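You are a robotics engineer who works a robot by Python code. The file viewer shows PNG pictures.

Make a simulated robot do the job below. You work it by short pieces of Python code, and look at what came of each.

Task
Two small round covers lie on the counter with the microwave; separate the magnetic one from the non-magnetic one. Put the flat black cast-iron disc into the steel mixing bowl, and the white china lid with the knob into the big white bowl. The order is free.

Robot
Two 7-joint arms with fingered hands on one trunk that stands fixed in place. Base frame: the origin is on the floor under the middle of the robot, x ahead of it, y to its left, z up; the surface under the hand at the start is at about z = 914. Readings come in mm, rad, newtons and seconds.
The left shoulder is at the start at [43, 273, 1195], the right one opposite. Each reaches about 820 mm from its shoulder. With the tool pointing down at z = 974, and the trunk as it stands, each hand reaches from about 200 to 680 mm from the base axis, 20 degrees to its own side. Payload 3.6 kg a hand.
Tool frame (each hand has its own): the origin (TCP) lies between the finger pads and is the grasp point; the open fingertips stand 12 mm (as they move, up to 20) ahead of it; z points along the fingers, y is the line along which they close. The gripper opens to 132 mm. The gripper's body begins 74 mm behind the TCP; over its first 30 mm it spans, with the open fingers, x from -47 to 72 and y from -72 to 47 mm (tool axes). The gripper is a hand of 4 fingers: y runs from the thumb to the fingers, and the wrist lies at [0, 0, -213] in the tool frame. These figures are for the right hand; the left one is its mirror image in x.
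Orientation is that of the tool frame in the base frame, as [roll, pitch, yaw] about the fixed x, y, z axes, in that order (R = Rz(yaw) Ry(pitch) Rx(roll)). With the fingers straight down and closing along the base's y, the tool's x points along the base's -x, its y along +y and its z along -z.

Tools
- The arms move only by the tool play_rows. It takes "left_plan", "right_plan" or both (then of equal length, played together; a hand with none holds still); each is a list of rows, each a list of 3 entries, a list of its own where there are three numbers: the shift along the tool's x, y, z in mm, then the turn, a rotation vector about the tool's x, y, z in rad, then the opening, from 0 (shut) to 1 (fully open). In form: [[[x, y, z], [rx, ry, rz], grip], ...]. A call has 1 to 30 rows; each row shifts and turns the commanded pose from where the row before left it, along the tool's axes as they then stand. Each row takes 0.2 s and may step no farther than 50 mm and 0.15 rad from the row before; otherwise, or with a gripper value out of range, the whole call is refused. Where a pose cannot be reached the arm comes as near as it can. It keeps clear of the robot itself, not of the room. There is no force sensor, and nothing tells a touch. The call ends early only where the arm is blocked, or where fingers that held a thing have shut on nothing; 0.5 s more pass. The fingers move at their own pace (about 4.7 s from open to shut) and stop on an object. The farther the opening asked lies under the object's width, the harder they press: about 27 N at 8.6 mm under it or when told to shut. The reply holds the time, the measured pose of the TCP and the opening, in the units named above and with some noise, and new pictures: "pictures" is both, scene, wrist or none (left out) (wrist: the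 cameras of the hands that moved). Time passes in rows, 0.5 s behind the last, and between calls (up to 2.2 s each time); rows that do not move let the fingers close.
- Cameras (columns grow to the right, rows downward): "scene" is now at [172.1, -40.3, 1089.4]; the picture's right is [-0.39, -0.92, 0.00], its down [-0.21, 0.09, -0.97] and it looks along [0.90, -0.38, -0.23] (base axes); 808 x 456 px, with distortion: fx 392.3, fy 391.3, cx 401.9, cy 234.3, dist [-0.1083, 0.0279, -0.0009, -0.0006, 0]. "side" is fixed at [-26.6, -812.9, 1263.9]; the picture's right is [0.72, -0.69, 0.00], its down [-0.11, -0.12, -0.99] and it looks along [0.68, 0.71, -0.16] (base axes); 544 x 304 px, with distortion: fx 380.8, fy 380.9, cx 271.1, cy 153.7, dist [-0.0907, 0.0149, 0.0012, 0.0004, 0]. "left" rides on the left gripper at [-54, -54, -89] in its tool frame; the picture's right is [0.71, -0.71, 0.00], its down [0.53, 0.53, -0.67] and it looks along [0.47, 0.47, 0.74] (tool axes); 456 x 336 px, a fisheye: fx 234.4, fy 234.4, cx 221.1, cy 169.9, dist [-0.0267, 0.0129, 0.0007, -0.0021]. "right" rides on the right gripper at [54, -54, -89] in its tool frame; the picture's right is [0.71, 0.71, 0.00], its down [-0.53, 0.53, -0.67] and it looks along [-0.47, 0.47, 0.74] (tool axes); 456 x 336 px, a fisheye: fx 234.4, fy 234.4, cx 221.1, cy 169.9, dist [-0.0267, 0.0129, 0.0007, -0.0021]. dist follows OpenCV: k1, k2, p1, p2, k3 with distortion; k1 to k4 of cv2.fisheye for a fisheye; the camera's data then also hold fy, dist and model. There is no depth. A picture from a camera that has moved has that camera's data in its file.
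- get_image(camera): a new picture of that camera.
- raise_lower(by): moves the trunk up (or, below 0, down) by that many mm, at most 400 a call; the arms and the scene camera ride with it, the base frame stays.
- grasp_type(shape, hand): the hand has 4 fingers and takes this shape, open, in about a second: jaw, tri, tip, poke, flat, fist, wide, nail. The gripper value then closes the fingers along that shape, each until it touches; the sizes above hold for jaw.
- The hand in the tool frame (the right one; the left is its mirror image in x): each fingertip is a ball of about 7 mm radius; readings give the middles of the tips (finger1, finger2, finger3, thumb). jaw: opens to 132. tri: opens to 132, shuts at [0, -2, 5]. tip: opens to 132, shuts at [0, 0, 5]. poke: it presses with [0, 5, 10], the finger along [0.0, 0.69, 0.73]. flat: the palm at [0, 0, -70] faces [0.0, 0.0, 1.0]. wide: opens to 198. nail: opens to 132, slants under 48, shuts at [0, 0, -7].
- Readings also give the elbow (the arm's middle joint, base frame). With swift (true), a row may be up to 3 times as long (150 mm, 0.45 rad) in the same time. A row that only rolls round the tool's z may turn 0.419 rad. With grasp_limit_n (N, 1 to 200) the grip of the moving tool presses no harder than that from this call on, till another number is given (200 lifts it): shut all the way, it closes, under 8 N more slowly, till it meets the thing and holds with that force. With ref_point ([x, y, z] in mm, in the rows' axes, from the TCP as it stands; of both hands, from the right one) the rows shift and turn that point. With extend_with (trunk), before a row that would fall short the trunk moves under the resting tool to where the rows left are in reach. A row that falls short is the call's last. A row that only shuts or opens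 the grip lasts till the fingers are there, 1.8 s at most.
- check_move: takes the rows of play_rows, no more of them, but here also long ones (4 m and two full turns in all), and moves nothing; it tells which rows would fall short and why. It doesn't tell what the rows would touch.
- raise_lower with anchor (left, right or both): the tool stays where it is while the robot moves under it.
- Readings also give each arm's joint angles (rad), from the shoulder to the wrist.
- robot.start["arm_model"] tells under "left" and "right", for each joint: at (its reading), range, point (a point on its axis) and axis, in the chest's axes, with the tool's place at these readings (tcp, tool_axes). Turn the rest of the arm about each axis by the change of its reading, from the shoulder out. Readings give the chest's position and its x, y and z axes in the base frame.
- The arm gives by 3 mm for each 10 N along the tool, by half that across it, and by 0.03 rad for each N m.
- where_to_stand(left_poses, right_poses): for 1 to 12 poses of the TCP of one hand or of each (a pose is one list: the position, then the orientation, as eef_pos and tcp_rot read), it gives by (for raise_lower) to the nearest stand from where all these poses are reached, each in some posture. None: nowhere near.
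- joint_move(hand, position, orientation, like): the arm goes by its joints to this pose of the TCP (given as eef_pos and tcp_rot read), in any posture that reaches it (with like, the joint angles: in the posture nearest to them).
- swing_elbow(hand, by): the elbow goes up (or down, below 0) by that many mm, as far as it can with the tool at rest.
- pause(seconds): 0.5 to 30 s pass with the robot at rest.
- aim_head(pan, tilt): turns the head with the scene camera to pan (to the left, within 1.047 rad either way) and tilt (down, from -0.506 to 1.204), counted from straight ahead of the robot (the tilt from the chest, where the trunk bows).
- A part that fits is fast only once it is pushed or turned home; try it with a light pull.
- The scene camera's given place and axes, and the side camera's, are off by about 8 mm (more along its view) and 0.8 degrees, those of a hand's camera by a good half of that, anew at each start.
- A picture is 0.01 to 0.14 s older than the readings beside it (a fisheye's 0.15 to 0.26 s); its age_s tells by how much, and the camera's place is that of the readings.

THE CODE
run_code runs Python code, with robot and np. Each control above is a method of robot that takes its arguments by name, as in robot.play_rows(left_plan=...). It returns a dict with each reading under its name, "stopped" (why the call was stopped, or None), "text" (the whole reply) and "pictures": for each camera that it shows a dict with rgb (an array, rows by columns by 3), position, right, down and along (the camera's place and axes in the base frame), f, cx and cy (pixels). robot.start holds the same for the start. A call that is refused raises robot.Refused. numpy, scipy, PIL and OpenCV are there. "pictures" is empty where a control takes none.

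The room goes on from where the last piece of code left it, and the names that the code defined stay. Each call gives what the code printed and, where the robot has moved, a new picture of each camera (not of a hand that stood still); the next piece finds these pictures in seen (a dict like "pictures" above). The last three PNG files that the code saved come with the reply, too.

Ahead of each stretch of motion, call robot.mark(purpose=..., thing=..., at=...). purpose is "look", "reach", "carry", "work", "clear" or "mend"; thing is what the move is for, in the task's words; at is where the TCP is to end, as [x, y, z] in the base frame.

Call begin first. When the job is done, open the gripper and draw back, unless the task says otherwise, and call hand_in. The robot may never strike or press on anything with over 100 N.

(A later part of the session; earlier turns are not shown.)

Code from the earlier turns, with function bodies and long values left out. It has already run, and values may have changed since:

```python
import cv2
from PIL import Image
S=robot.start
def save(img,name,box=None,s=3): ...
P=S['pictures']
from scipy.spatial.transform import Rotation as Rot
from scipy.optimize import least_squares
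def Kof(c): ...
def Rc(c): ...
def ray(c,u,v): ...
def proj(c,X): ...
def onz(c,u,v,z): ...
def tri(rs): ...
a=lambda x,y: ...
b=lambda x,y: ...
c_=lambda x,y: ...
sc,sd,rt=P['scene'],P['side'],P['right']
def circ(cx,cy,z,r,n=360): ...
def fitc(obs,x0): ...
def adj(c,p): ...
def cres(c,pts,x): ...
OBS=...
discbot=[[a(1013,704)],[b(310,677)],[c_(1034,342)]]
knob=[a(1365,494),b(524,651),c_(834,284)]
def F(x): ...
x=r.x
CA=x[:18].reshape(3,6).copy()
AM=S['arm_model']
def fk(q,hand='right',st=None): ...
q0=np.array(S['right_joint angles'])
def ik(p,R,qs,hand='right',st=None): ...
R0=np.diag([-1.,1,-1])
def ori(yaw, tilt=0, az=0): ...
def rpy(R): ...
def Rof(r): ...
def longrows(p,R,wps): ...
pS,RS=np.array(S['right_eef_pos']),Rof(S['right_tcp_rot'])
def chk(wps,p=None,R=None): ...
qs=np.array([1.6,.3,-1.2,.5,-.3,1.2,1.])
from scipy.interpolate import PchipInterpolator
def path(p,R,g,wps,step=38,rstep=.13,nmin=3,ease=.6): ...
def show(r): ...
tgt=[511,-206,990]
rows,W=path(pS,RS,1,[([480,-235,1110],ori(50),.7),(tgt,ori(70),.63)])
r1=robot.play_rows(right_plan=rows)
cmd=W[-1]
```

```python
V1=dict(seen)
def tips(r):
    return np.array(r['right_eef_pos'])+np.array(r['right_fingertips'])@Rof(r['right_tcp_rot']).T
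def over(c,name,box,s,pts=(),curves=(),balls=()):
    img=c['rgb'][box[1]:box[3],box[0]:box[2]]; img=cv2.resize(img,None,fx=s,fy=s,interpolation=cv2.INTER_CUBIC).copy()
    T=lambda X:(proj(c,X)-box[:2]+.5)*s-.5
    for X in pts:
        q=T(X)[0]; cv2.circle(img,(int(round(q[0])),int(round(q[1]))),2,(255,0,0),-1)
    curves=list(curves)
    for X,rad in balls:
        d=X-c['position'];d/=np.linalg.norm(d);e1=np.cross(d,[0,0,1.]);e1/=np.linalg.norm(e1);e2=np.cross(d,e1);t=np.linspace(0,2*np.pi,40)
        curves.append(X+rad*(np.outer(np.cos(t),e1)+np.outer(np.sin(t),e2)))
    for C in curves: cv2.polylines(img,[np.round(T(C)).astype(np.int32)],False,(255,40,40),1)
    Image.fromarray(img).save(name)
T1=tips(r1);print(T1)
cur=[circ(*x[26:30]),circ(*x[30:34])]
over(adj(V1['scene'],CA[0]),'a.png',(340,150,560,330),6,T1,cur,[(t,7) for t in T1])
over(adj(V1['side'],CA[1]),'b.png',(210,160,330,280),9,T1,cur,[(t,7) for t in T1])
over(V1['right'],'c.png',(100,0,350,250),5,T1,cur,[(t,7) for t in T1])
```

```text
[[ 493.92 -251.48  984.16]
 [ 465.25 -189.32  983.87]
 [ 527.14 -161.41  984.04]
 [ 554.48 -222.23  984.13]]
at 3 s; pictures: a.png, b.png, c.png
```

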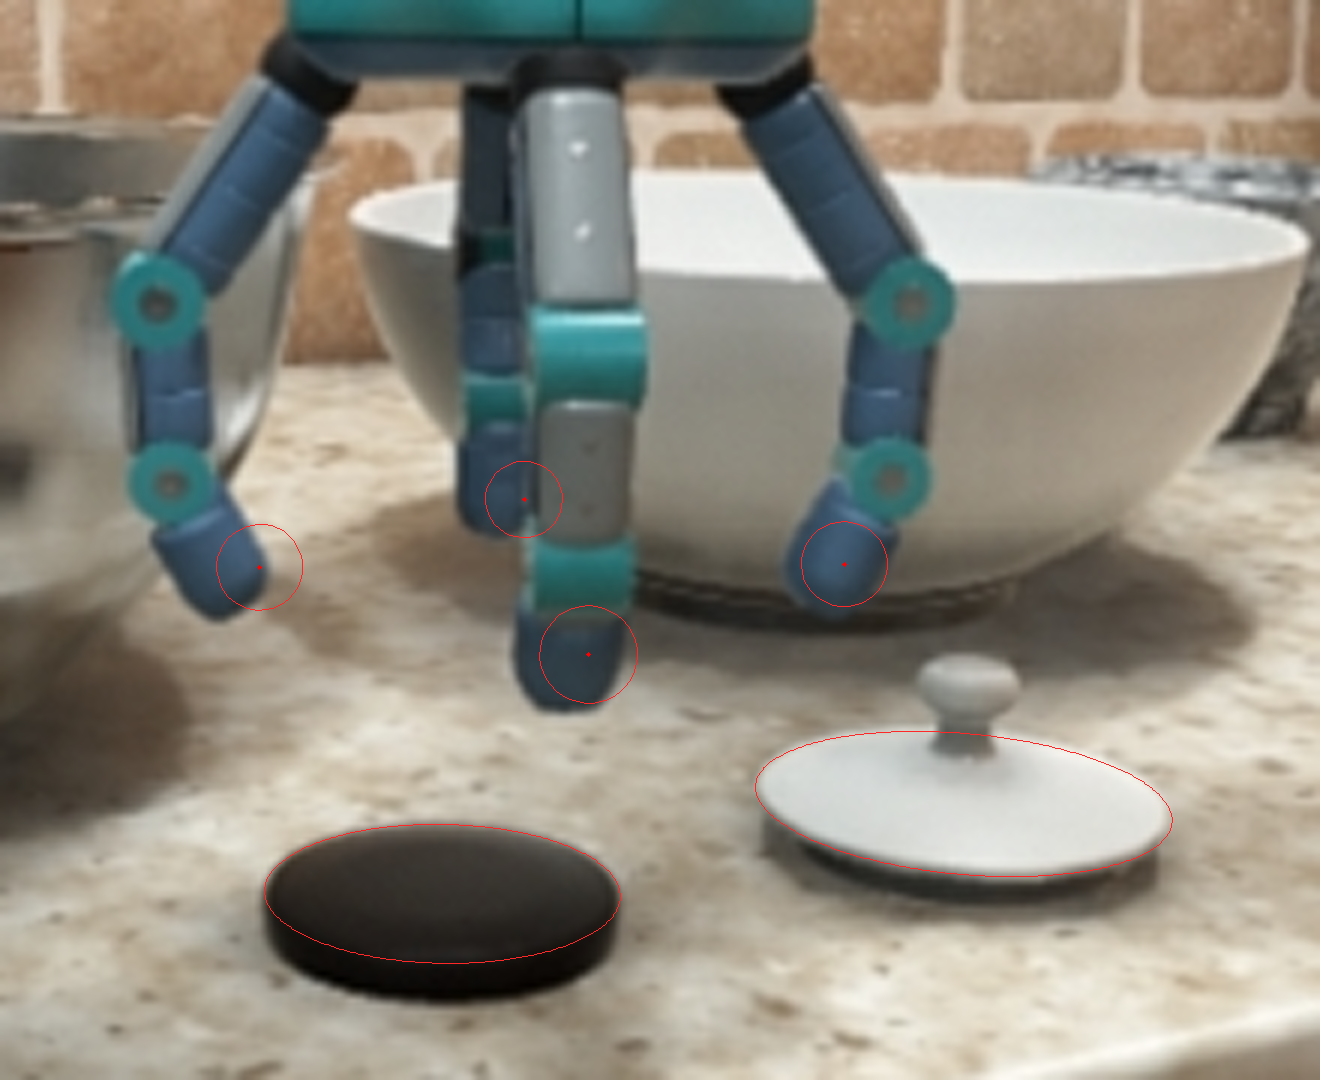

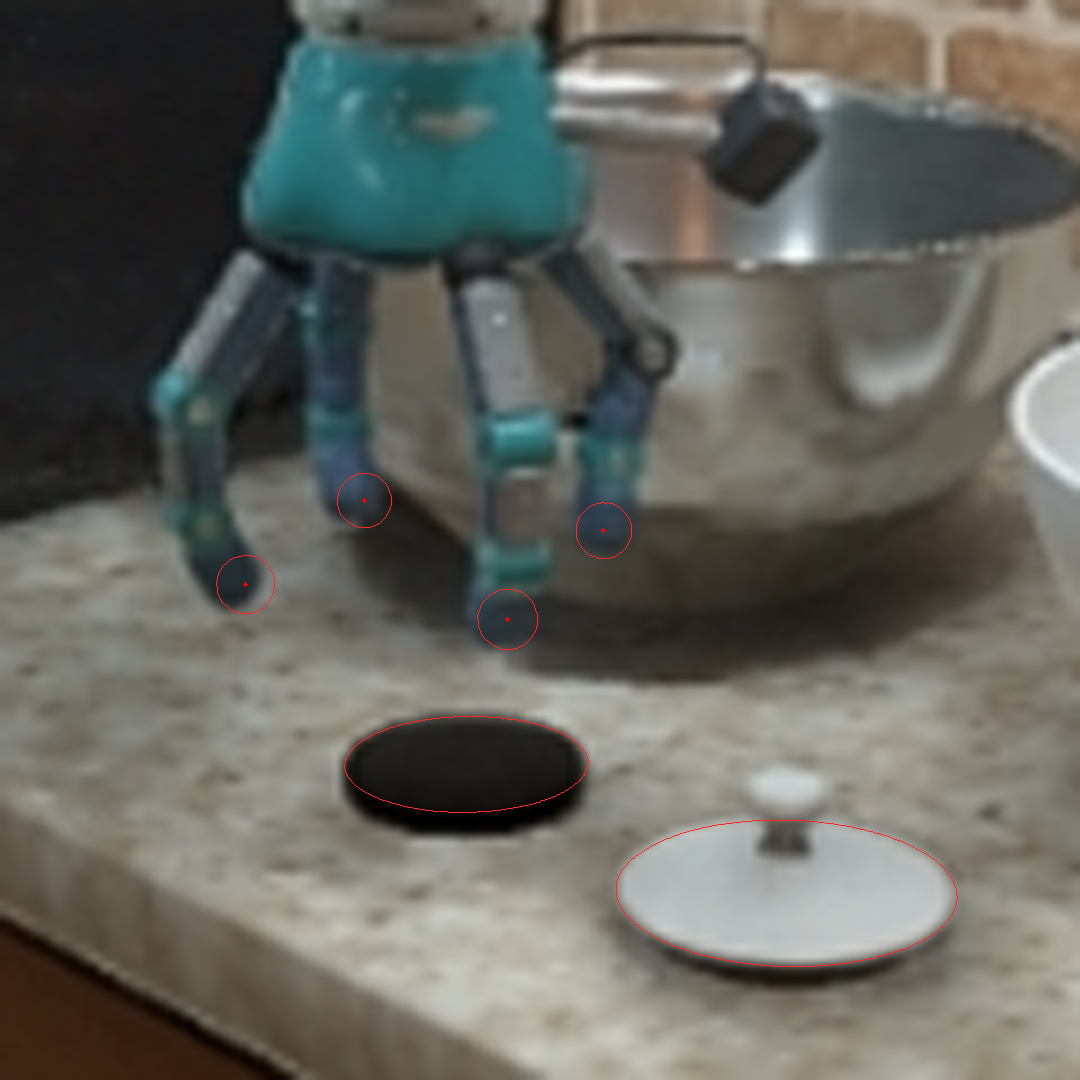

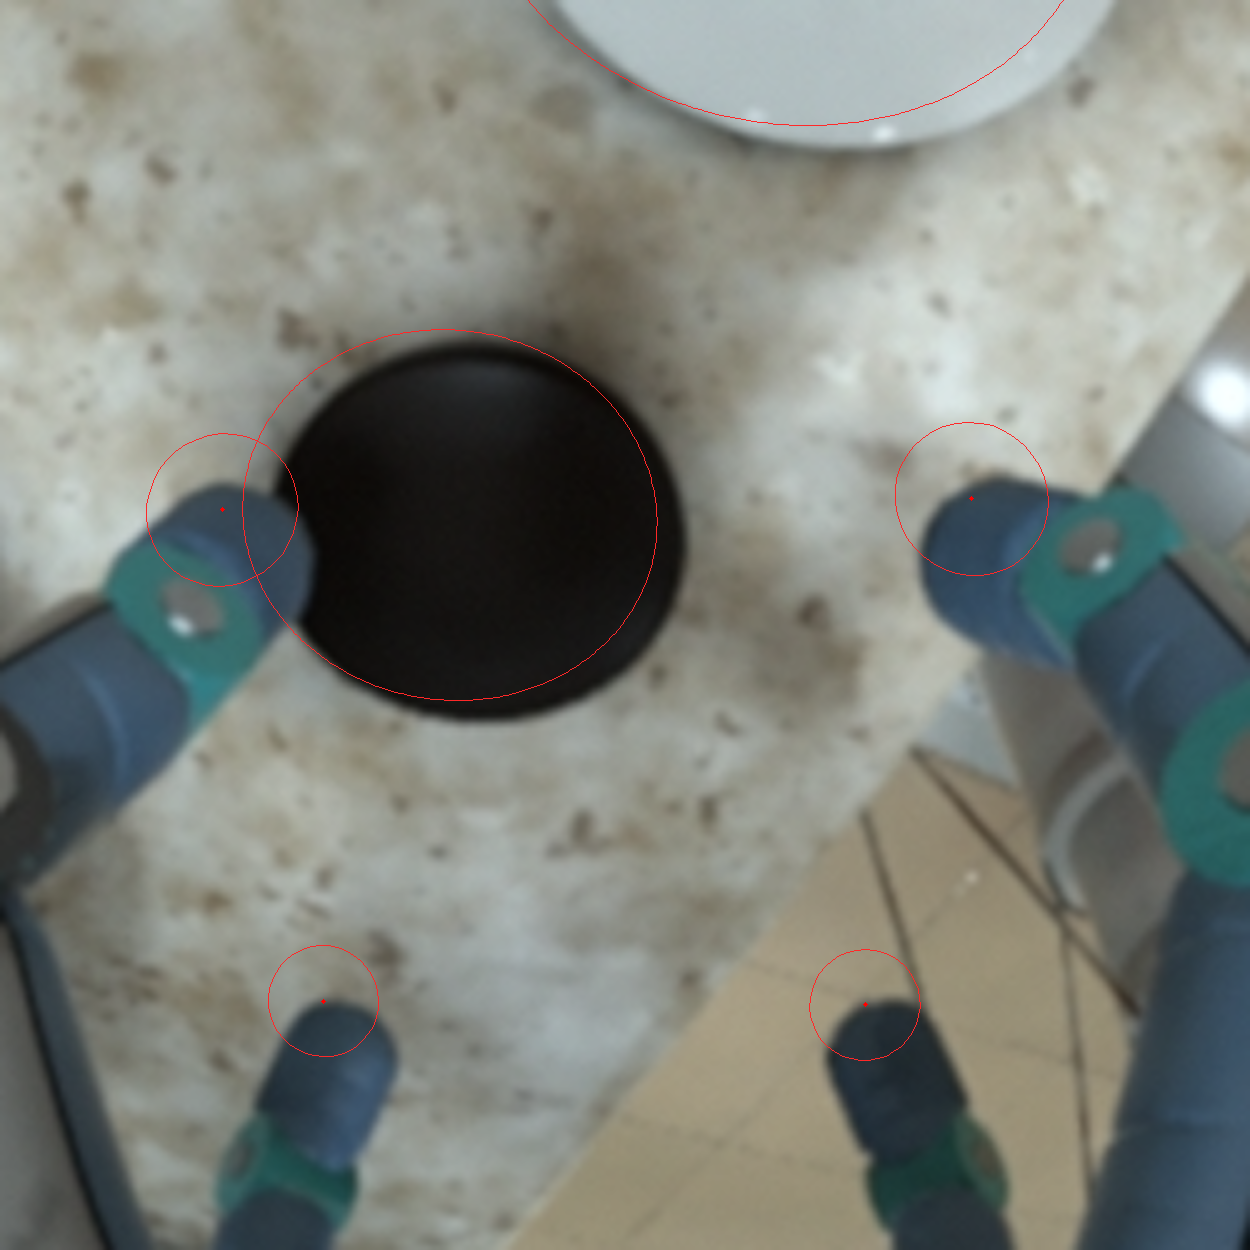

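```python
def adjl(c,p):
    M=Rc(c).T; return adj(c,np.r_[M@p[:3],M@p[3:6]])
def U(box,s): return lambda x,y:(box[0]+(x+.5)/s-.5,box[1]+(y+.5)/s-.5)
a1,b1,c1=U((340,150),6),U((210,160),9),U((100,0),5)
TO=[[a1(*p) for p in [(829,570),(567,660),(222,573),(497,497)]],[b1(*p) for p in [(497,615),(232,580),(347,493),(606,522)]],[c1(*p) for p in [(1000,557),(883,1057),(341,1057),(238,562)]]]
d1=[c1(*p) for p in [(285,470),(350,382),(470,340),(600,377),(687,540),(620,675),(490,722),(350,680)]]
l1=[c1(*p) for p in [(555,5),(680,112),(850,152),(1000,118),(1112,8)]]
def F2(x):
    cams=[adjl(c,x[6*i:6*i+6]) for i,c in enumerate((sc,sd,rt))]; r=[]
    cam1=[adjl(V1[c],x[6*i:6*i+6]) for i,c in enumerate(('scene','side','right'))]
    for i,s in enumerate((1,1,.55)):
        r+=list(x[6*i:6*i+3]/(np.array([5,5,8])*s))+list(x[6*i+3:6*i+6]/(0.009*s))
    for j,n in enumerate(OBS):
        for c,pts in zip(cams,OBS[n]): r+=list(np.array(cres(c,pts,x[18+4*j:22+4*j]))/.6)
    d=x[26:30].copy();d[2]=x[35]
    for c,pts in zip(cams,discbot): r+=list(np.array(cres(c,pts,d))/.5)
    for c,p in zip(cams,knob): r+=list((proj(c,[x[30],x[31],x[34]])[0]-p)/.5)
    r+=list(np.array(cres(cam1[2],d1,x[26:30]))/.8)+list(np.array(cres(cam1[2],l1,x[30:34]))/.8)
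    cen=T1.mean(0); TT=cen+(T1-cen)*(1+x[36]/48)+[0,0,x[37]]
    for c,pts,s in zip(cam1,TO,(.8,.7,1.5)): r+=list(((proj(c,TT)-pts)/s).ravel())
    r+=[(x[35]-914.5)/3,x[36]/2,x[37]/1.]
    return np.array(r)
x0=np.r_[np.zeros(18),x[18:35],914.5,0,0]
r=least_squares(F2,x0,x_scale=np.r_[np.tile([1,1,1,.002,.002,.002],3),np.ones(20)],loss='soft_l1')
y=r.x;print(r.cost,y[:18].reshape(3,6)*[1,1,1,57.3,57.3,57.3],y[18:34].reshape(4,4),y[34:])
CL=dict(zip(('scene','side','right'),y[:18].reshape(3,6)))
def cam(V,n): return adjl(V[n],CL[n])
cur=[circ(*y[26:30]),circ(*y[30:34])]
over(cam(V1,'right'),'c.png',(100,0,350,250),5,T1,cur,[(t,7) for t in T1])
# bowl profiles from silhouettes
def prof(c,pts,cx,cy):
    zs=np.arange(915,1040,5.); out=np.full(len(zs),1e9)
    for p in pts:
        for i,z in enumerate(zs):
            X=onz(c,*p,z); out[i]=min(out[i],np.hypot(X[0]-cx,X[1]-cy))
    return np.c_[zs,out]
def dens(pts,n=8):
    pts=np.array(pts,float); f=PchipInterpolator(np.arange(len(pts)),pts); return f(np.linspace(0,len(pts)-1,n*len(pts)))
PS=prof(cam(P,'scene'),[a(*p) for p in dens([(135,185),(175,300),(225,400),(300,485),(400,545),(550,564),(700,535),(800,460),(870,365),(905,260),(930,165)])],*y[18:20])
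PW=prof(cam(P,'scene'),[a(*p) for p in dens([(953,190),(985,300),(1050,370),(1120,408),(1260,435),(1400,424),(1490,375),(1560,295),(1594,205)])],*y[22:24])
print(np.c_[PS,PW[:,1]])
```

```text
19.38420877656285 [[-2.44  4.58  7.5  -0.51 -0.17 -0.4 ]
 [-0.31 -3.66 -3.12  0.16 -0.01  0.19]
 [-2.37 -5.33 -2.77  0.19  0.06  0.14]] [[ 700.1  -109.58 1037.68  129.86]
 [ 711.31 -391.35 1012.87  125.85]
 [ 529.87 -200.91  921.13   31.48]
 [ 529.53 -311.19  922.78   39.93]] [945.95 914.89   1.7    0.11]
[[ 915.     56.56   24.61]
 [ 920.     67.15   42.07]
 [ 925.     72.84   58.82]
 [ 930.     77.83   72.23]
 [ 935.     82.66   81.27]
 [ 940.     87.17   88.15]
 [ 945.     91.48   93.95]
 [ 950.     95.27   98.98]
 [ 955.     99.    102.99]
 [ 960.    101.86  107.  ]
 [ 965.    104.65  110.29]
 [ 970.    106.81  113.13]
 [ 975.    108.6   115.97]
 [ 980.    110.42  117.94]
 [ 985.    112.3   119.7 ]
 [ 990.    113.53  121.76]
 [ 995.    114.76  123.26]
 [1000.    116.29  124.16]
 [1005.    118.15  124.74]
 [1010.    119.05  125.17]
 [1015.    120.37  128.92]
 [1020.    121.41  144.68]
 [1025.    122.87  170.54]
 [1030.    124.66  202.67]
 [1035.    127.77  238.54]]
at 3 s; pictures: c.png
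```

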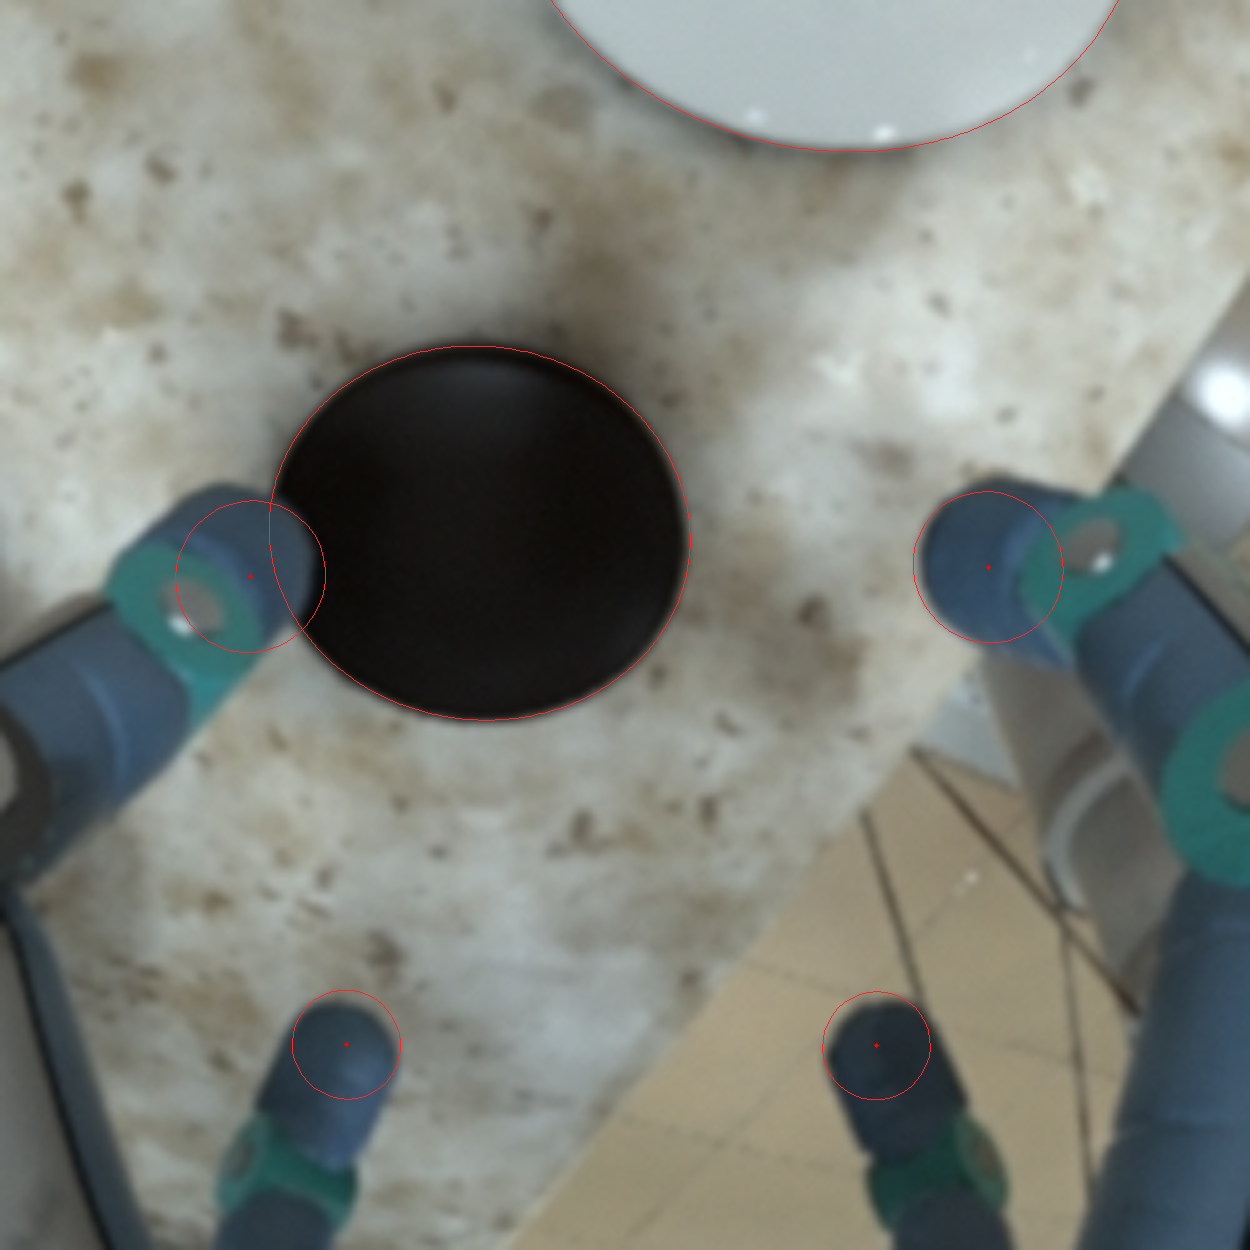

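```python
tgt=[530.3,-200.7,926.5]
rows,W=path(*cmd,[([528,-201.3,952],ori(70),.6),(tgt,ori(70),.58)],step=16,ease=.8)
robot.mark(purpose='reach',thing='flat black cast-iron disc',at=tgt)
r2=robot.play_rows(right_plan=rows,pictures='both'); show(r2); cmd=W[-1]
if r2['stopped'] is None and r2['right_eef_pos'][2]<928.5:
    r3=robot.play_rows(right_plan=[[[0,0,0],[0,0,0],.36]],grasp_limit_n=15); show(r3); cmd=(cmd[0],cmd[1],.36)
    im=robot.get_image(camera='scene')['pictures']['scene']
    save(im['rgb'],'a.png',(330,220,500,340),8)
```

```text
None 4.8 [529.2, -200.7, 926.4] [-3.141, 0.001, -1.92] 76.3 [[44.8, -0.1, 4.8], [0.3, 44.7, 5.3], [-45.6, -0.3, 5.9], [0.1, -45.1, 6.7]] [1.504, 0.813, -1.487, 1.431, -1.47, 1.361, 1.251] [334.8, -406.8, 1199.6] [4.6, 0.5, 1164.7] [418.6, -31.5, 1250.5]
None 6.0 [528.7, -200.5, 925.9] [3.14, 0.003, -1.92] 57.9 [[34.4, 0.3, 3.6], [-0.1, 36.1, 5.3], [-34.5, -0.3, 5.0], [0.6, -34.2, 5.0]] [1.503, 0.815, -1.487, 1.433, -1.47, 1.36, 1.251] [330.5, -404.5, 1200.0] [4.6, 0.5, 1164.7] [418.6, -31.5, 1250.5]
at 6 s; pictures: scene, right, side, a.png
```

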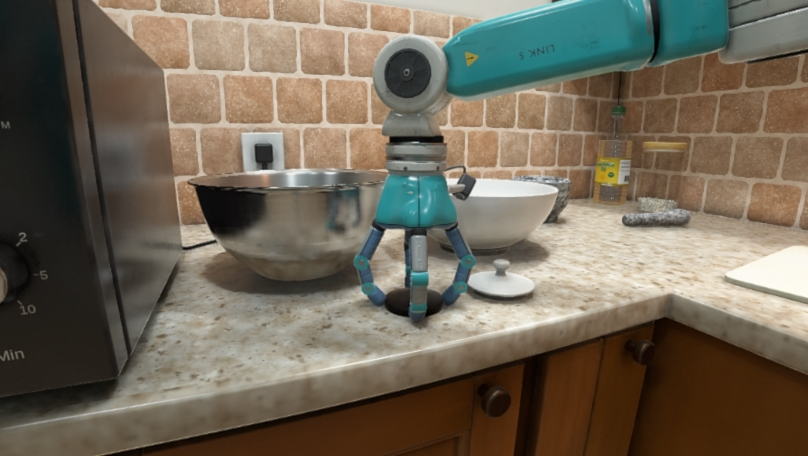

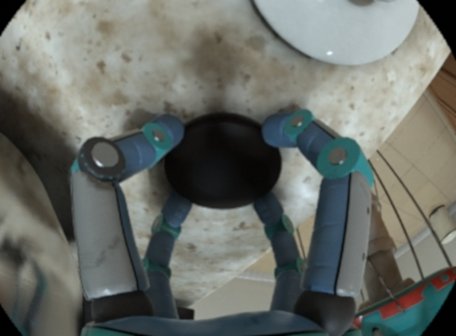

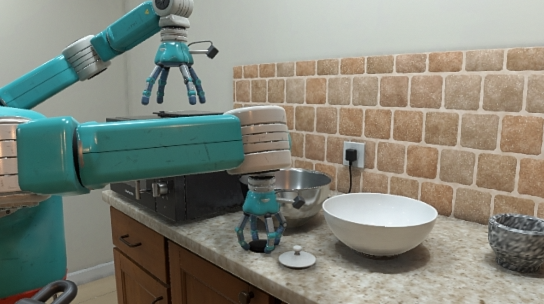

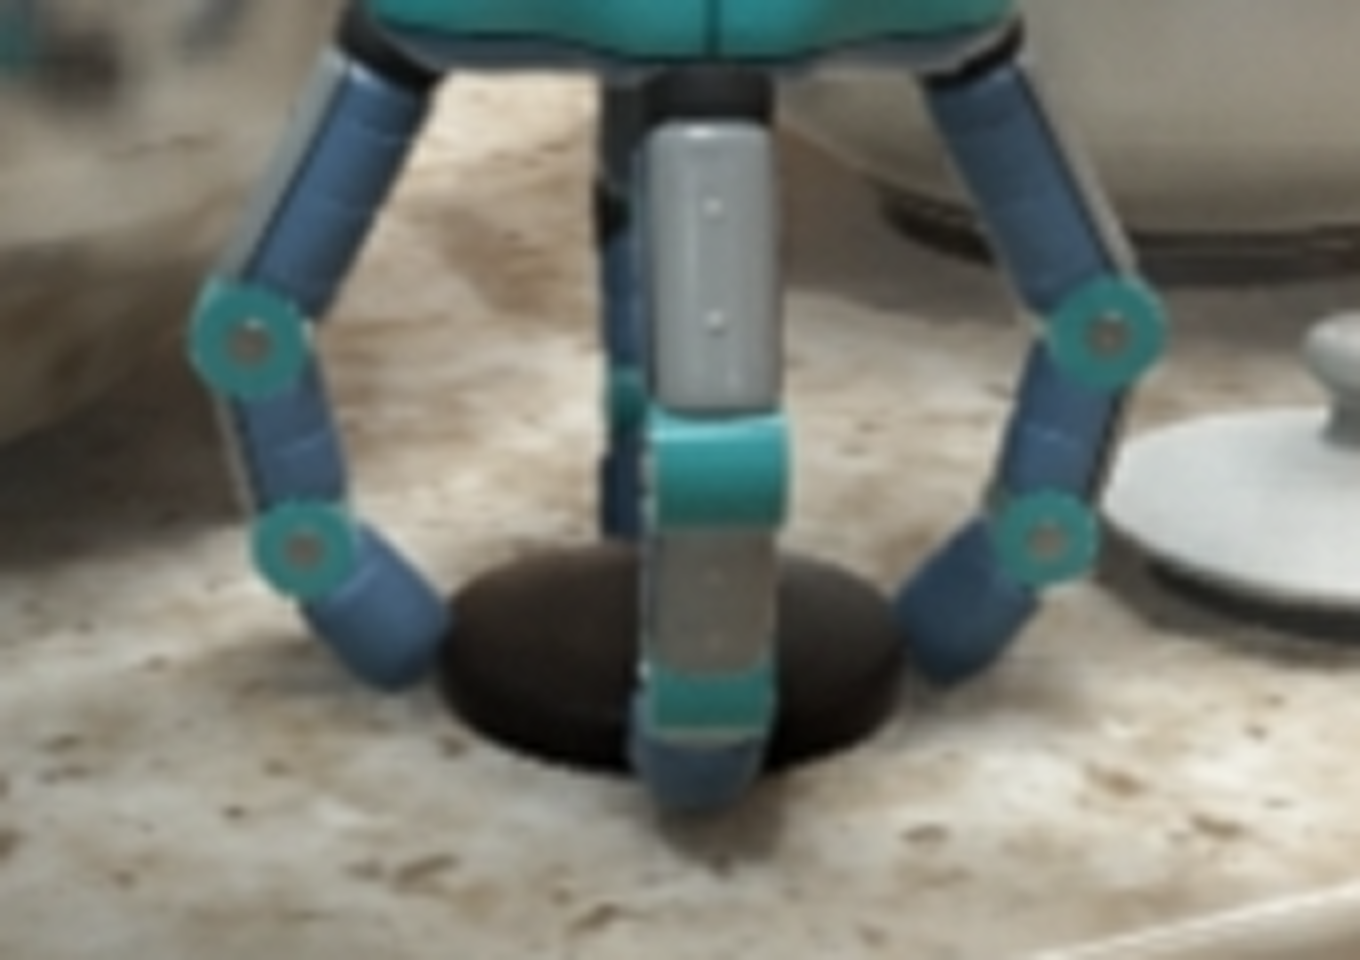

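```python
V3=dict(seen)
tgt=[529,-201.2,946]
rows,W=path(*cmd,[(tgt,ori(70),.36)],step=8,ease=.4)
robot.mark(purpose='carry',thing='flat black cast-iron disc',at=tgt)
r4=robot.play_rows(right_plan=rows,pictures='scene'); show(r4); cmd=W[-1]
save(r4['pictures']['scene']['rgb'],'a.png',(330,210,500,330),8)
```

```text
None 7.0 [528.8, -200.9, 947.0] [-3.141, 0.003, -1.92] 57.7 [[34.4, 0.3, 3.6], [-0.1, 36.1, 5.3], [-34.5, -0.3, 5.0], [0.6, -34.2, 5.0]] [1.532, 0.834, -1.471, 1.449, -1.449, 1.393, 1.255] [330.2, -405.7, 1207.5] [4.6, 0.4, 1164.7] [418.6, -31.6, 1250.5]
at 7 s; pictures: scene, right, side, a.png
```

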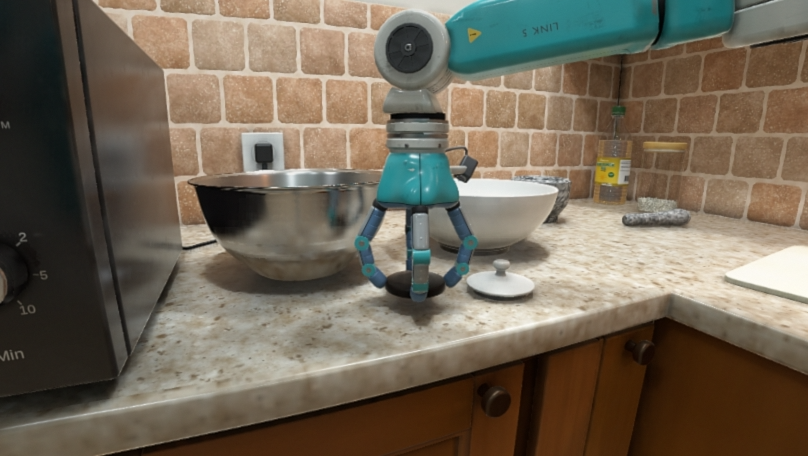

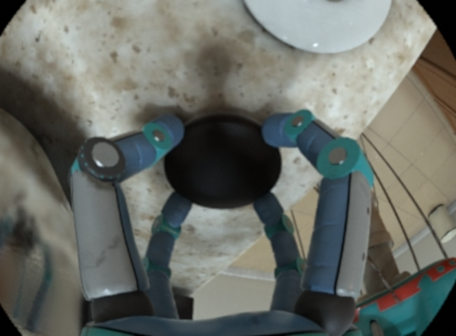

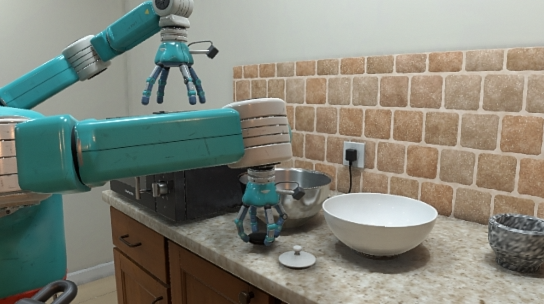

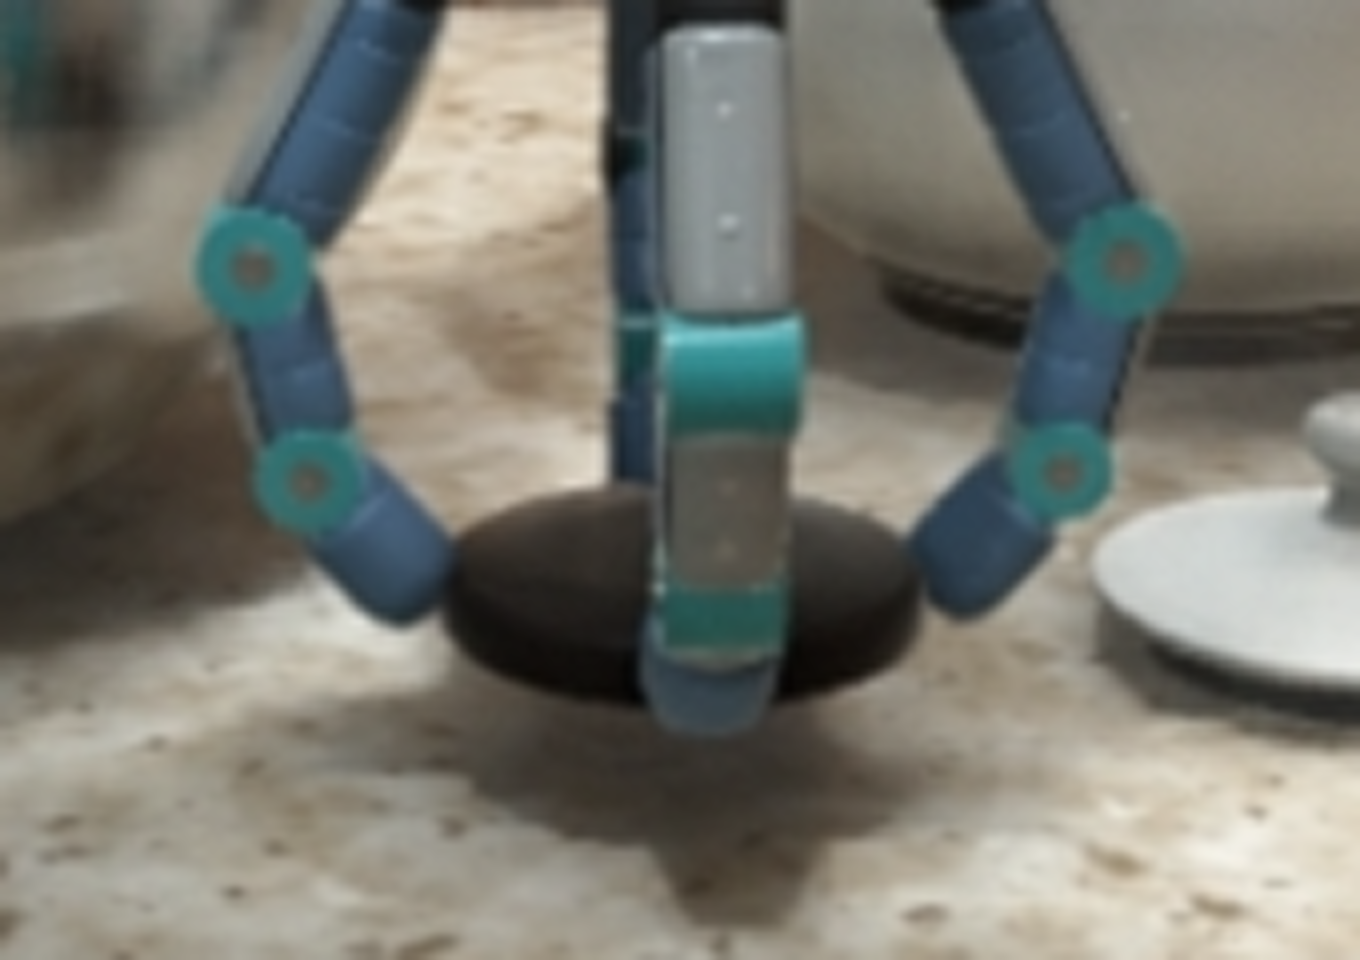

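```python
V4=dict(seen)
SC=y[18:20].copy(); WC=y[22:24].copy()
sprof=dens([(0,916),(30,916),(55,916),(72,925),(87,940),(102,960),(110,980),(116,1000),(123,1030),(125,1037),(130,1037.7)],20)
wprof=dens([(0,924),(30,924),(55,925),(72,931),(88,941),(107,961),(118,981),(124,1000),(125,1013)],20)
def handpts(gap,obj=None):
    e=(gap-58)/2; L=[]
    ch=np.array([(36+e,5,7),(48+.8*e,-7,8),(54+.5*e,-34,9),(35,-72,9)])
    ch=np.vstack([np.linspace(ch[i],ch[i+1],5) for i in range(3)])
    for an in np.arange(4)*np.pi/2: L+=[(r*np.cos(an),r*np.sin(an),z,s) for r,z,s in ch]
    for an in np.arange(24)*np.pi/12:
        L+=[(r*np.cos(an),r*np.sin(an),z,2) for r,z in[(44,-70),(44,-90),(44,-114),(35,-140),(40,-170)]]
    L+=[(59,-59,-97,17),(40,-40,-105,8)]
    return np.array(L)
def clear(p,R,H):
    X=p+H[:,:3]@R.T; out=[]
    for C,pr in((SC,sprof),(WC,wprof)):
        rz=np.c_[np.linalg.norm(X[:,:2]-C,axis=1),X[:,2]]
        d=np.linalg.norm(rz[:,None]-pr[None],axis=2).min(1)-H[:,3]; out+=[round(d.min(),1),int(d.argmin())]
    return out
AZ=14
wp=[([527,-204,1030],ori(70,2,AZ),.36),([550,-190,1080],ori(70,7,AZ),.36),([615,-155,1096],ori(69,15,AZ),.36),([675,-121,1066],ori(67,21,AZ),.36),([692,-108,1005],ori(65,21,AZ),.36),([693,-106,965],ori(64,21,AZ),.36)]
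rows,W=path(*cmd,wp,step=28,ease=.6)
H=handpts(58)
for w in W: print(w[0],clear(w[0],w[1],H))
print(clear(np.array([693,-106,940]),ori(64,21,AZ),handpts(72)))
print(len(rows),robot.check_move(right_plan=rows+longrows(W[-1][0],W[-1][1],[([693,-106,939],ori(64,21,AZ),.36)]))['text'])
```

```text
[ 528.23 -202.28  959.32] [np.float64(21.0), 135, np.float64(58.2), 180]
[ 527.53 -203.26  977.35] [np.float64(22.9), 135, np.float64(70.0), 180]
[ 527.11 -203.84  998.99] [np.float64(22.3), 39, np.float64(83.9), 54]
[ 527.   -204.   1023.17] [np.float64(25.3), 37, np.float64(89.3), 49]
[ 531.31 -201.32 1051.11] [np.float64(28.9), 33, np.float64(98.2), 49]
[ 546.59 -192.02 1077.19] [np.float64(34.3), 30, np.float64(112.5), 49]
[ 568.31 -179.92 1088.09] [np.float64(42.1), 30, np.float64(119.6), 45]
[ 598.58 -163.88 1094.83] [np.float64(39.5), 15, np.float64(120.6), 1]
[ 627.17 -148.32 1094.5 ] [np.float64(41.0), 15, np.float64(118.8), 4]
[ 655.72 -132.6  1082.64] [np.float64(45.2), 19, np.float64(113.6), 4]
[ 675.01 -121.   1065.99] [np.float64(50.0), 22, np.float64(110.5), 4]
[ 685.   -113.86 1043.25] [np.float64(45.6), 24, np.float64(108.0), 6]
[ 690.89 -109.23 1016.82] [np.float64(42.9), 24, np.float64(104.3), 180]
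[ 692.4  -107.26  995.17] [np.float64(38.9), 24, np.float64(88.6), 180]
[ 692.88 -106.26  977.75] [np.float64(34.1), 24, np.float64(77.4), 180]
[ 693. -106.  965.] [np.float64(27.4), 19, np.float64(70.2), 180]
[np.float64(0.5), 15, np.float64(60.2), 180]
16 every row is in reach
right fingertips at the last pose, as now bent (base frame): [[680.0, -136.0, 928.0], [664.0, -89.0, 925.0], [708.0, -74.0, 943.0], [724.0, -121.0, 945.0]]
at 7 s; pictures: scene, side
```

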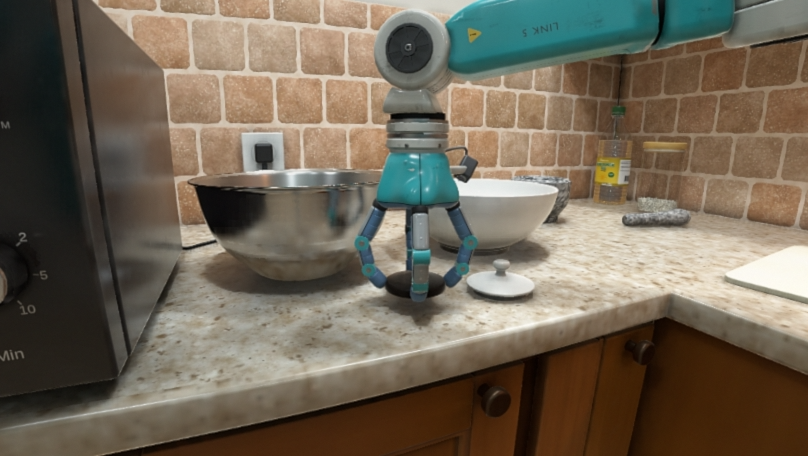

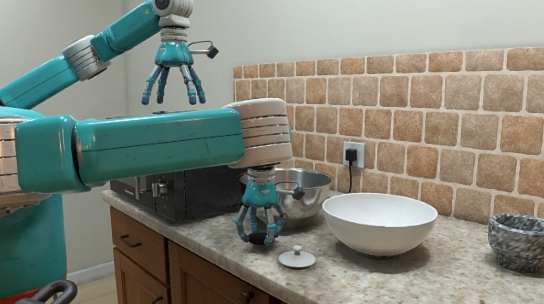

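```python
wp=wp[:4]+[([694,-109,1005],ori(64,21.5,AZ),.36),([696,-108,958],ori(62,21.5,AZ),.36)]
rows,W=path(*cmd,wp,step=27,ease=.7)
t=robot.check_move(right_plan=rows+longrows(W[-1][0],W[-1][1],[([696,-108,939],ori(62,21.5,AZ),.36)]))['text'];print(t)
if t.startswith('every'):
    robot.mark(purpose='carry',thing='flat black cast-iron disc',at=[696,-108,958])
    r5=robot.play_rows(right_plan=rows); show(r5); cmd=W[-1]
```

```text
every row is in reach
right fingertips at the last pose, as now bent (base frame): [[682.0, -138.0, 927.0], [667.0, -90.0, 925.0], [712.0, -76.0, 944.0], [726.0, -124.0, 945.0]]
None 10.9 [694.3, -108.2, 959.1] [-2.856, 0.246, -2.019] 57.7 [[34.4, 0.3, 3.6], [-0.1, 36.1, 5.3], [-34.5, -0.3, 5.0], [0.6, -34.2, 5.0]] [1.583, 0.325, -1.417, 0.581, -1.576, 1.131, 1.075] [357.3, -253.2, 1181.9] [4.8, 0.5, 1164.7] [418.7, -31.5, 1250.5]
at 11 s; pictures: scene, right, side
```

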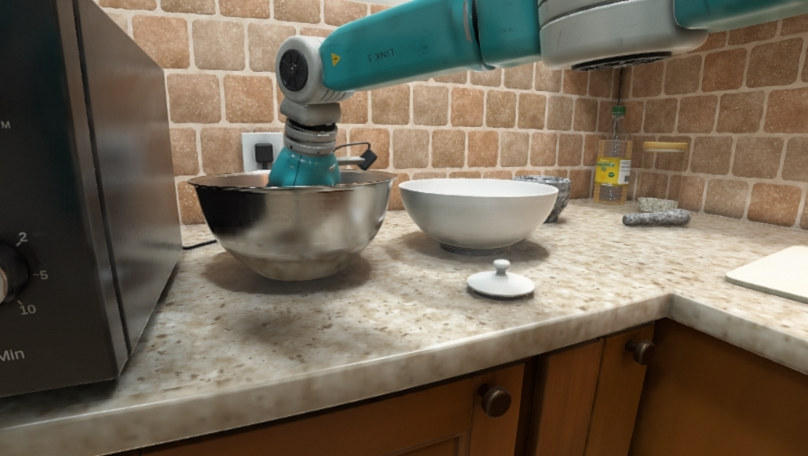

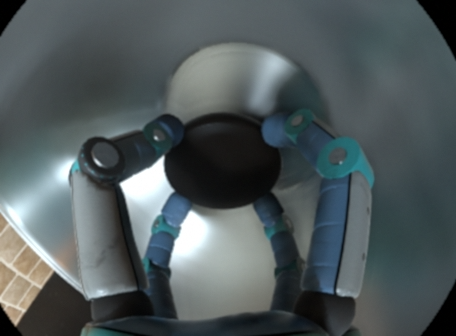

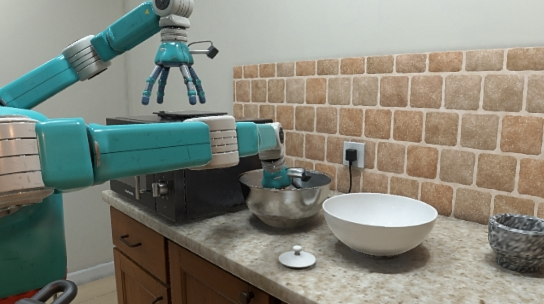

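```python
V5=dict(seen)
over(cam(V5,'right'),'a.png',(120,20,380,240),5,[],[circ(*SC,916,50),circ(*SC,916,55)])
over(cam(P,'right'),'b.png',(40,100,280,270),6,[],[circ(*SC,916,50),circ(*y[18:22]),circ(*y[22:26]),circ(*WC,924,50)])
c5=cam(V5,'right')
for z in (914,917,920,924):
    Q=np.array([onz(c5,*p,z) for p in [(166,100),(176,70),(200,50),(235,42),(270,49),(300,69),(319,98)]])
    print(z,np.linalg.norm(Q[:,:2]-SC,axis=1),[round(np.linalg.norm(onz(cam(P,'right'),*c_(*p),z)[:2]-SC),1) for p in [(870,733),(925,741),(980,735)]])
for z in (918,922,926,930,934):
    print(z,[round(float(np.linalg.norm(onz(cam(P,'right'),*c_(*p),z)[:2]-WC)),1) for p in [(475,515),(510,517),(550,500),(578,465),(586,430),(578,400)]])
```

```text
914 [57.01 57.03 56.09 55.54 55.31 54.99 54.27] [np.float64(54.9), np.float64(48.9), np.float64(51.2)]
917 [55.25 56.15 55.96 55.95 55.97 55.65 54.72] [np.float64(51.8), np.float64(45.2), np.float64(48.2)]
920 [53.55 55.34 55.87 56.38 56.63 56.32 55.18] [np.float64(48.7), np.float64(41.5), np.float64(45.4)]
924 [51.41 54.37 55.82 56.98 57.51 57.21 55.82] [np.float64(44.9), np.float64(36.5), np.float64(41.7)]
918 [66.7, 65.8, 61.4, 58.3, 57.8, 56.1]
922 [62.8, 62.5, 59.5, 58.2, 59.0, 58.1]
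926 [59.0, 59.4, 57.8, 58.3, 60.4, 60.3]
930 [55.2, 56.4, 56.4, 58.6, 61.9, 62.5]
934 [51.5, 53.5, 55.1, 59.2, 63.6, 64.9]
at 11 s; pictures: a.png, b.png
```

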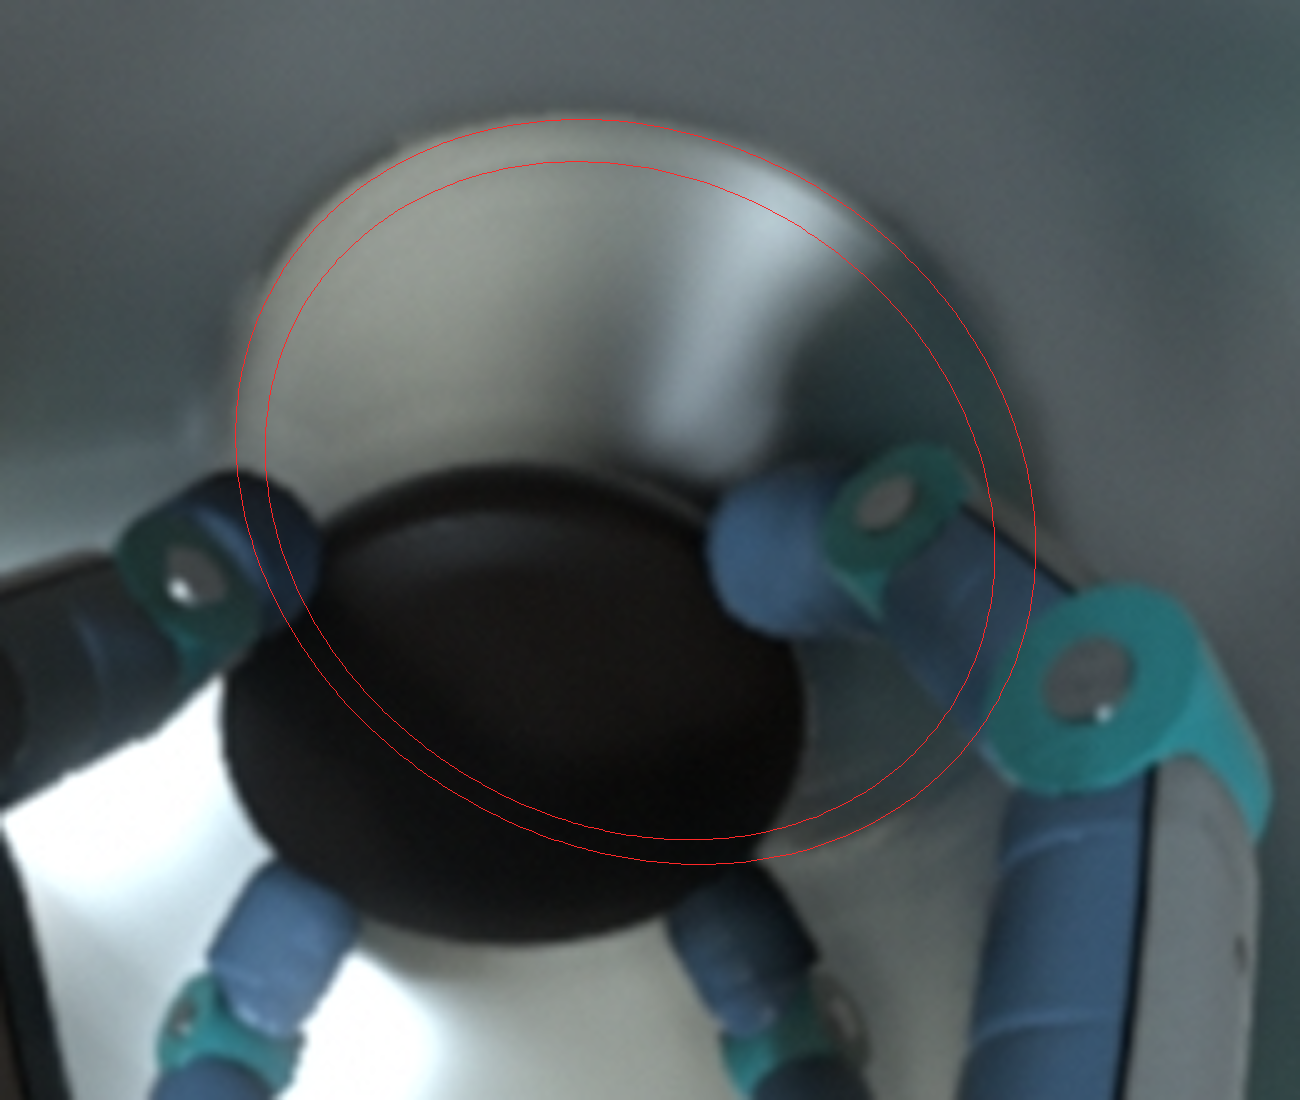

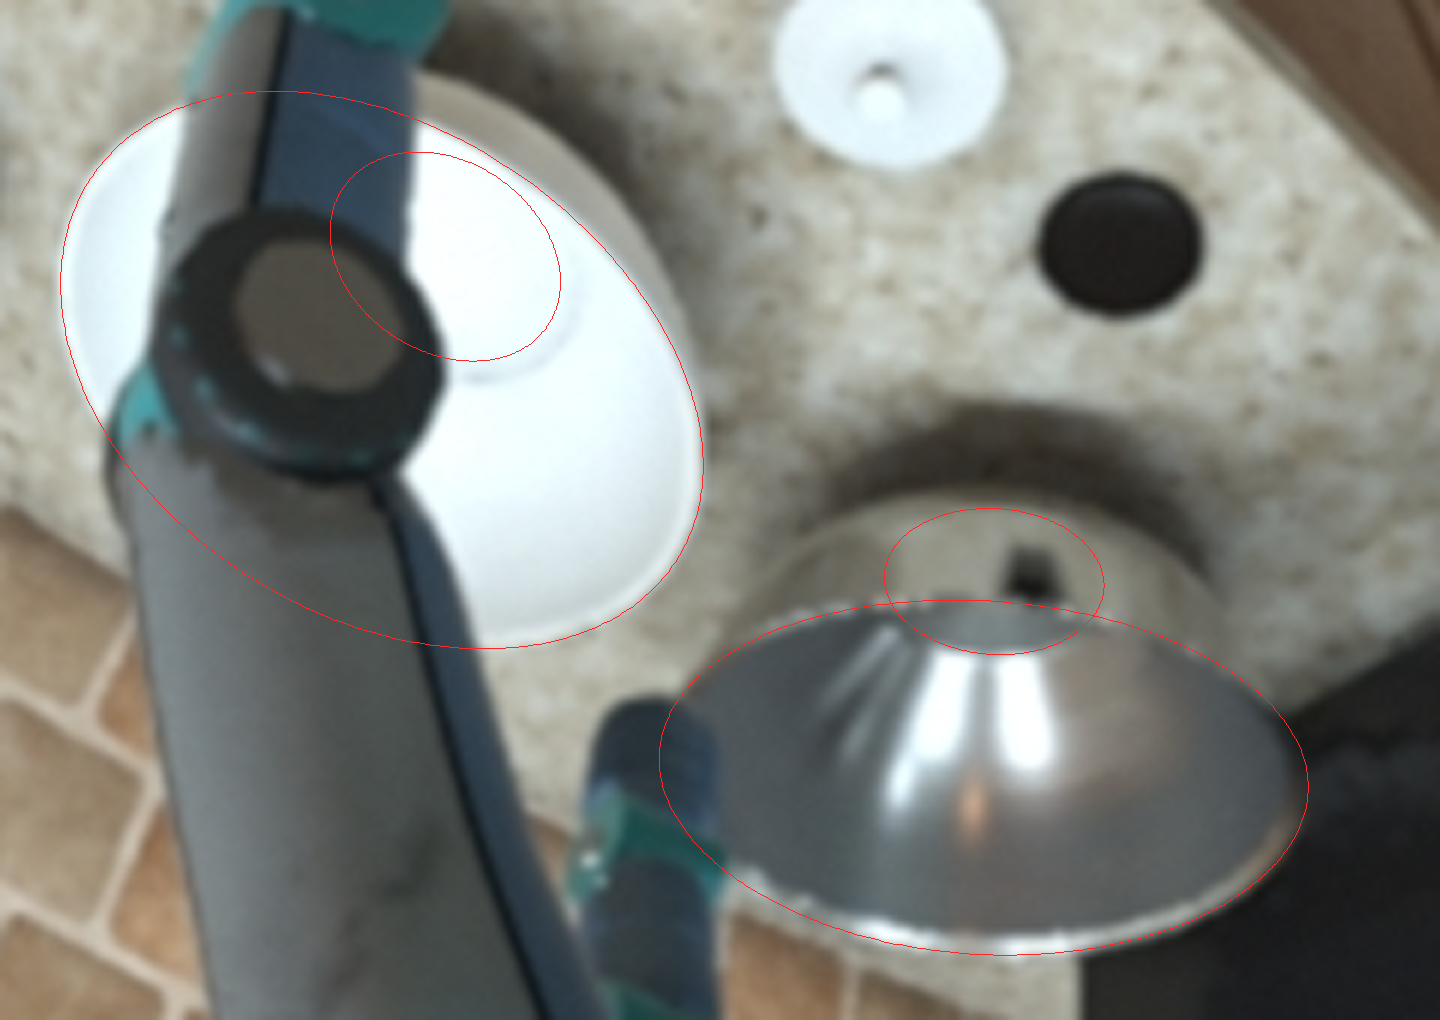

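```python
tgt=[693,-109,938.5]
rows,W=path(*cmd,[(tgt,ori(61,20,AZ),.36)],step=7,ease=.7)
t=robot.check_move(right_plan=rows)['text'];print(t)
if t.startswith('every'):
    robot.mark(purpose='carry',thing='flat black cast-iron disc',at=tgt)
    r6=robot.play_rows(right_plan=rows,pictures='wrist'); show(r6); cmd=W[-1]
    save(r6['pictures']['right']['rgb'],'a.png',(120,20,380,240),4)
    if r6['stopped'] is None and r6['right_eef_pos'][2]<943:
        robot.mark(purpose='clear',thing='flat black cast-iron disc',at=tgt)
        r7=robot.play_rows(right_plan=[[[0,0,0],[0,0,0],.56]]); show(r7); cmd=(cmd[0],cmd[1],.56)
```

```text
every row is in reach
right fingertips at the last pose, as now bent (base frame): [[678.0, -138.0, 927.0], [664.0, -90.0, 925.0], [710.0, -78.0, 943.0], [723.0, -125.0, 943.0]]
None 12.0 [691.9, -108.4, 940.0] [-2.876, 0.236, -2.044] 57.7 [[34.4, 0.3, 3.6], [0.1, 35.0, 4.9], [-34.5, -0.3, 5.0], [0.6, -34.2, 5.0]] [1.56, 0.281, -1.417, 0.508, -1.571, 1.127, 1.054] [357.4, -245.7, 1164.9] [4.4, 0.5, 1164.8] [418.3, -31.5, 1250.6]
None 13.4 [692.7, -107.0, 942.1] [-2.876, 0.238, -2.044] 74.4 [[45.6, 0.6, 5.4], [0.0, 43.5, 5.2], [-43.3, -0.1, 4.4], [-0.7, -43.9, 5.0]] [1.564, 0.281, -1.415, 0.506, -1.567, 1.131, 1.052] [357.1, -243.4, 1167.3] [4.2, 0.5, 1164.8] [418.3, -31.5, 1250.6]
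at 13 s; pictures: scene, right, side, a.png
```

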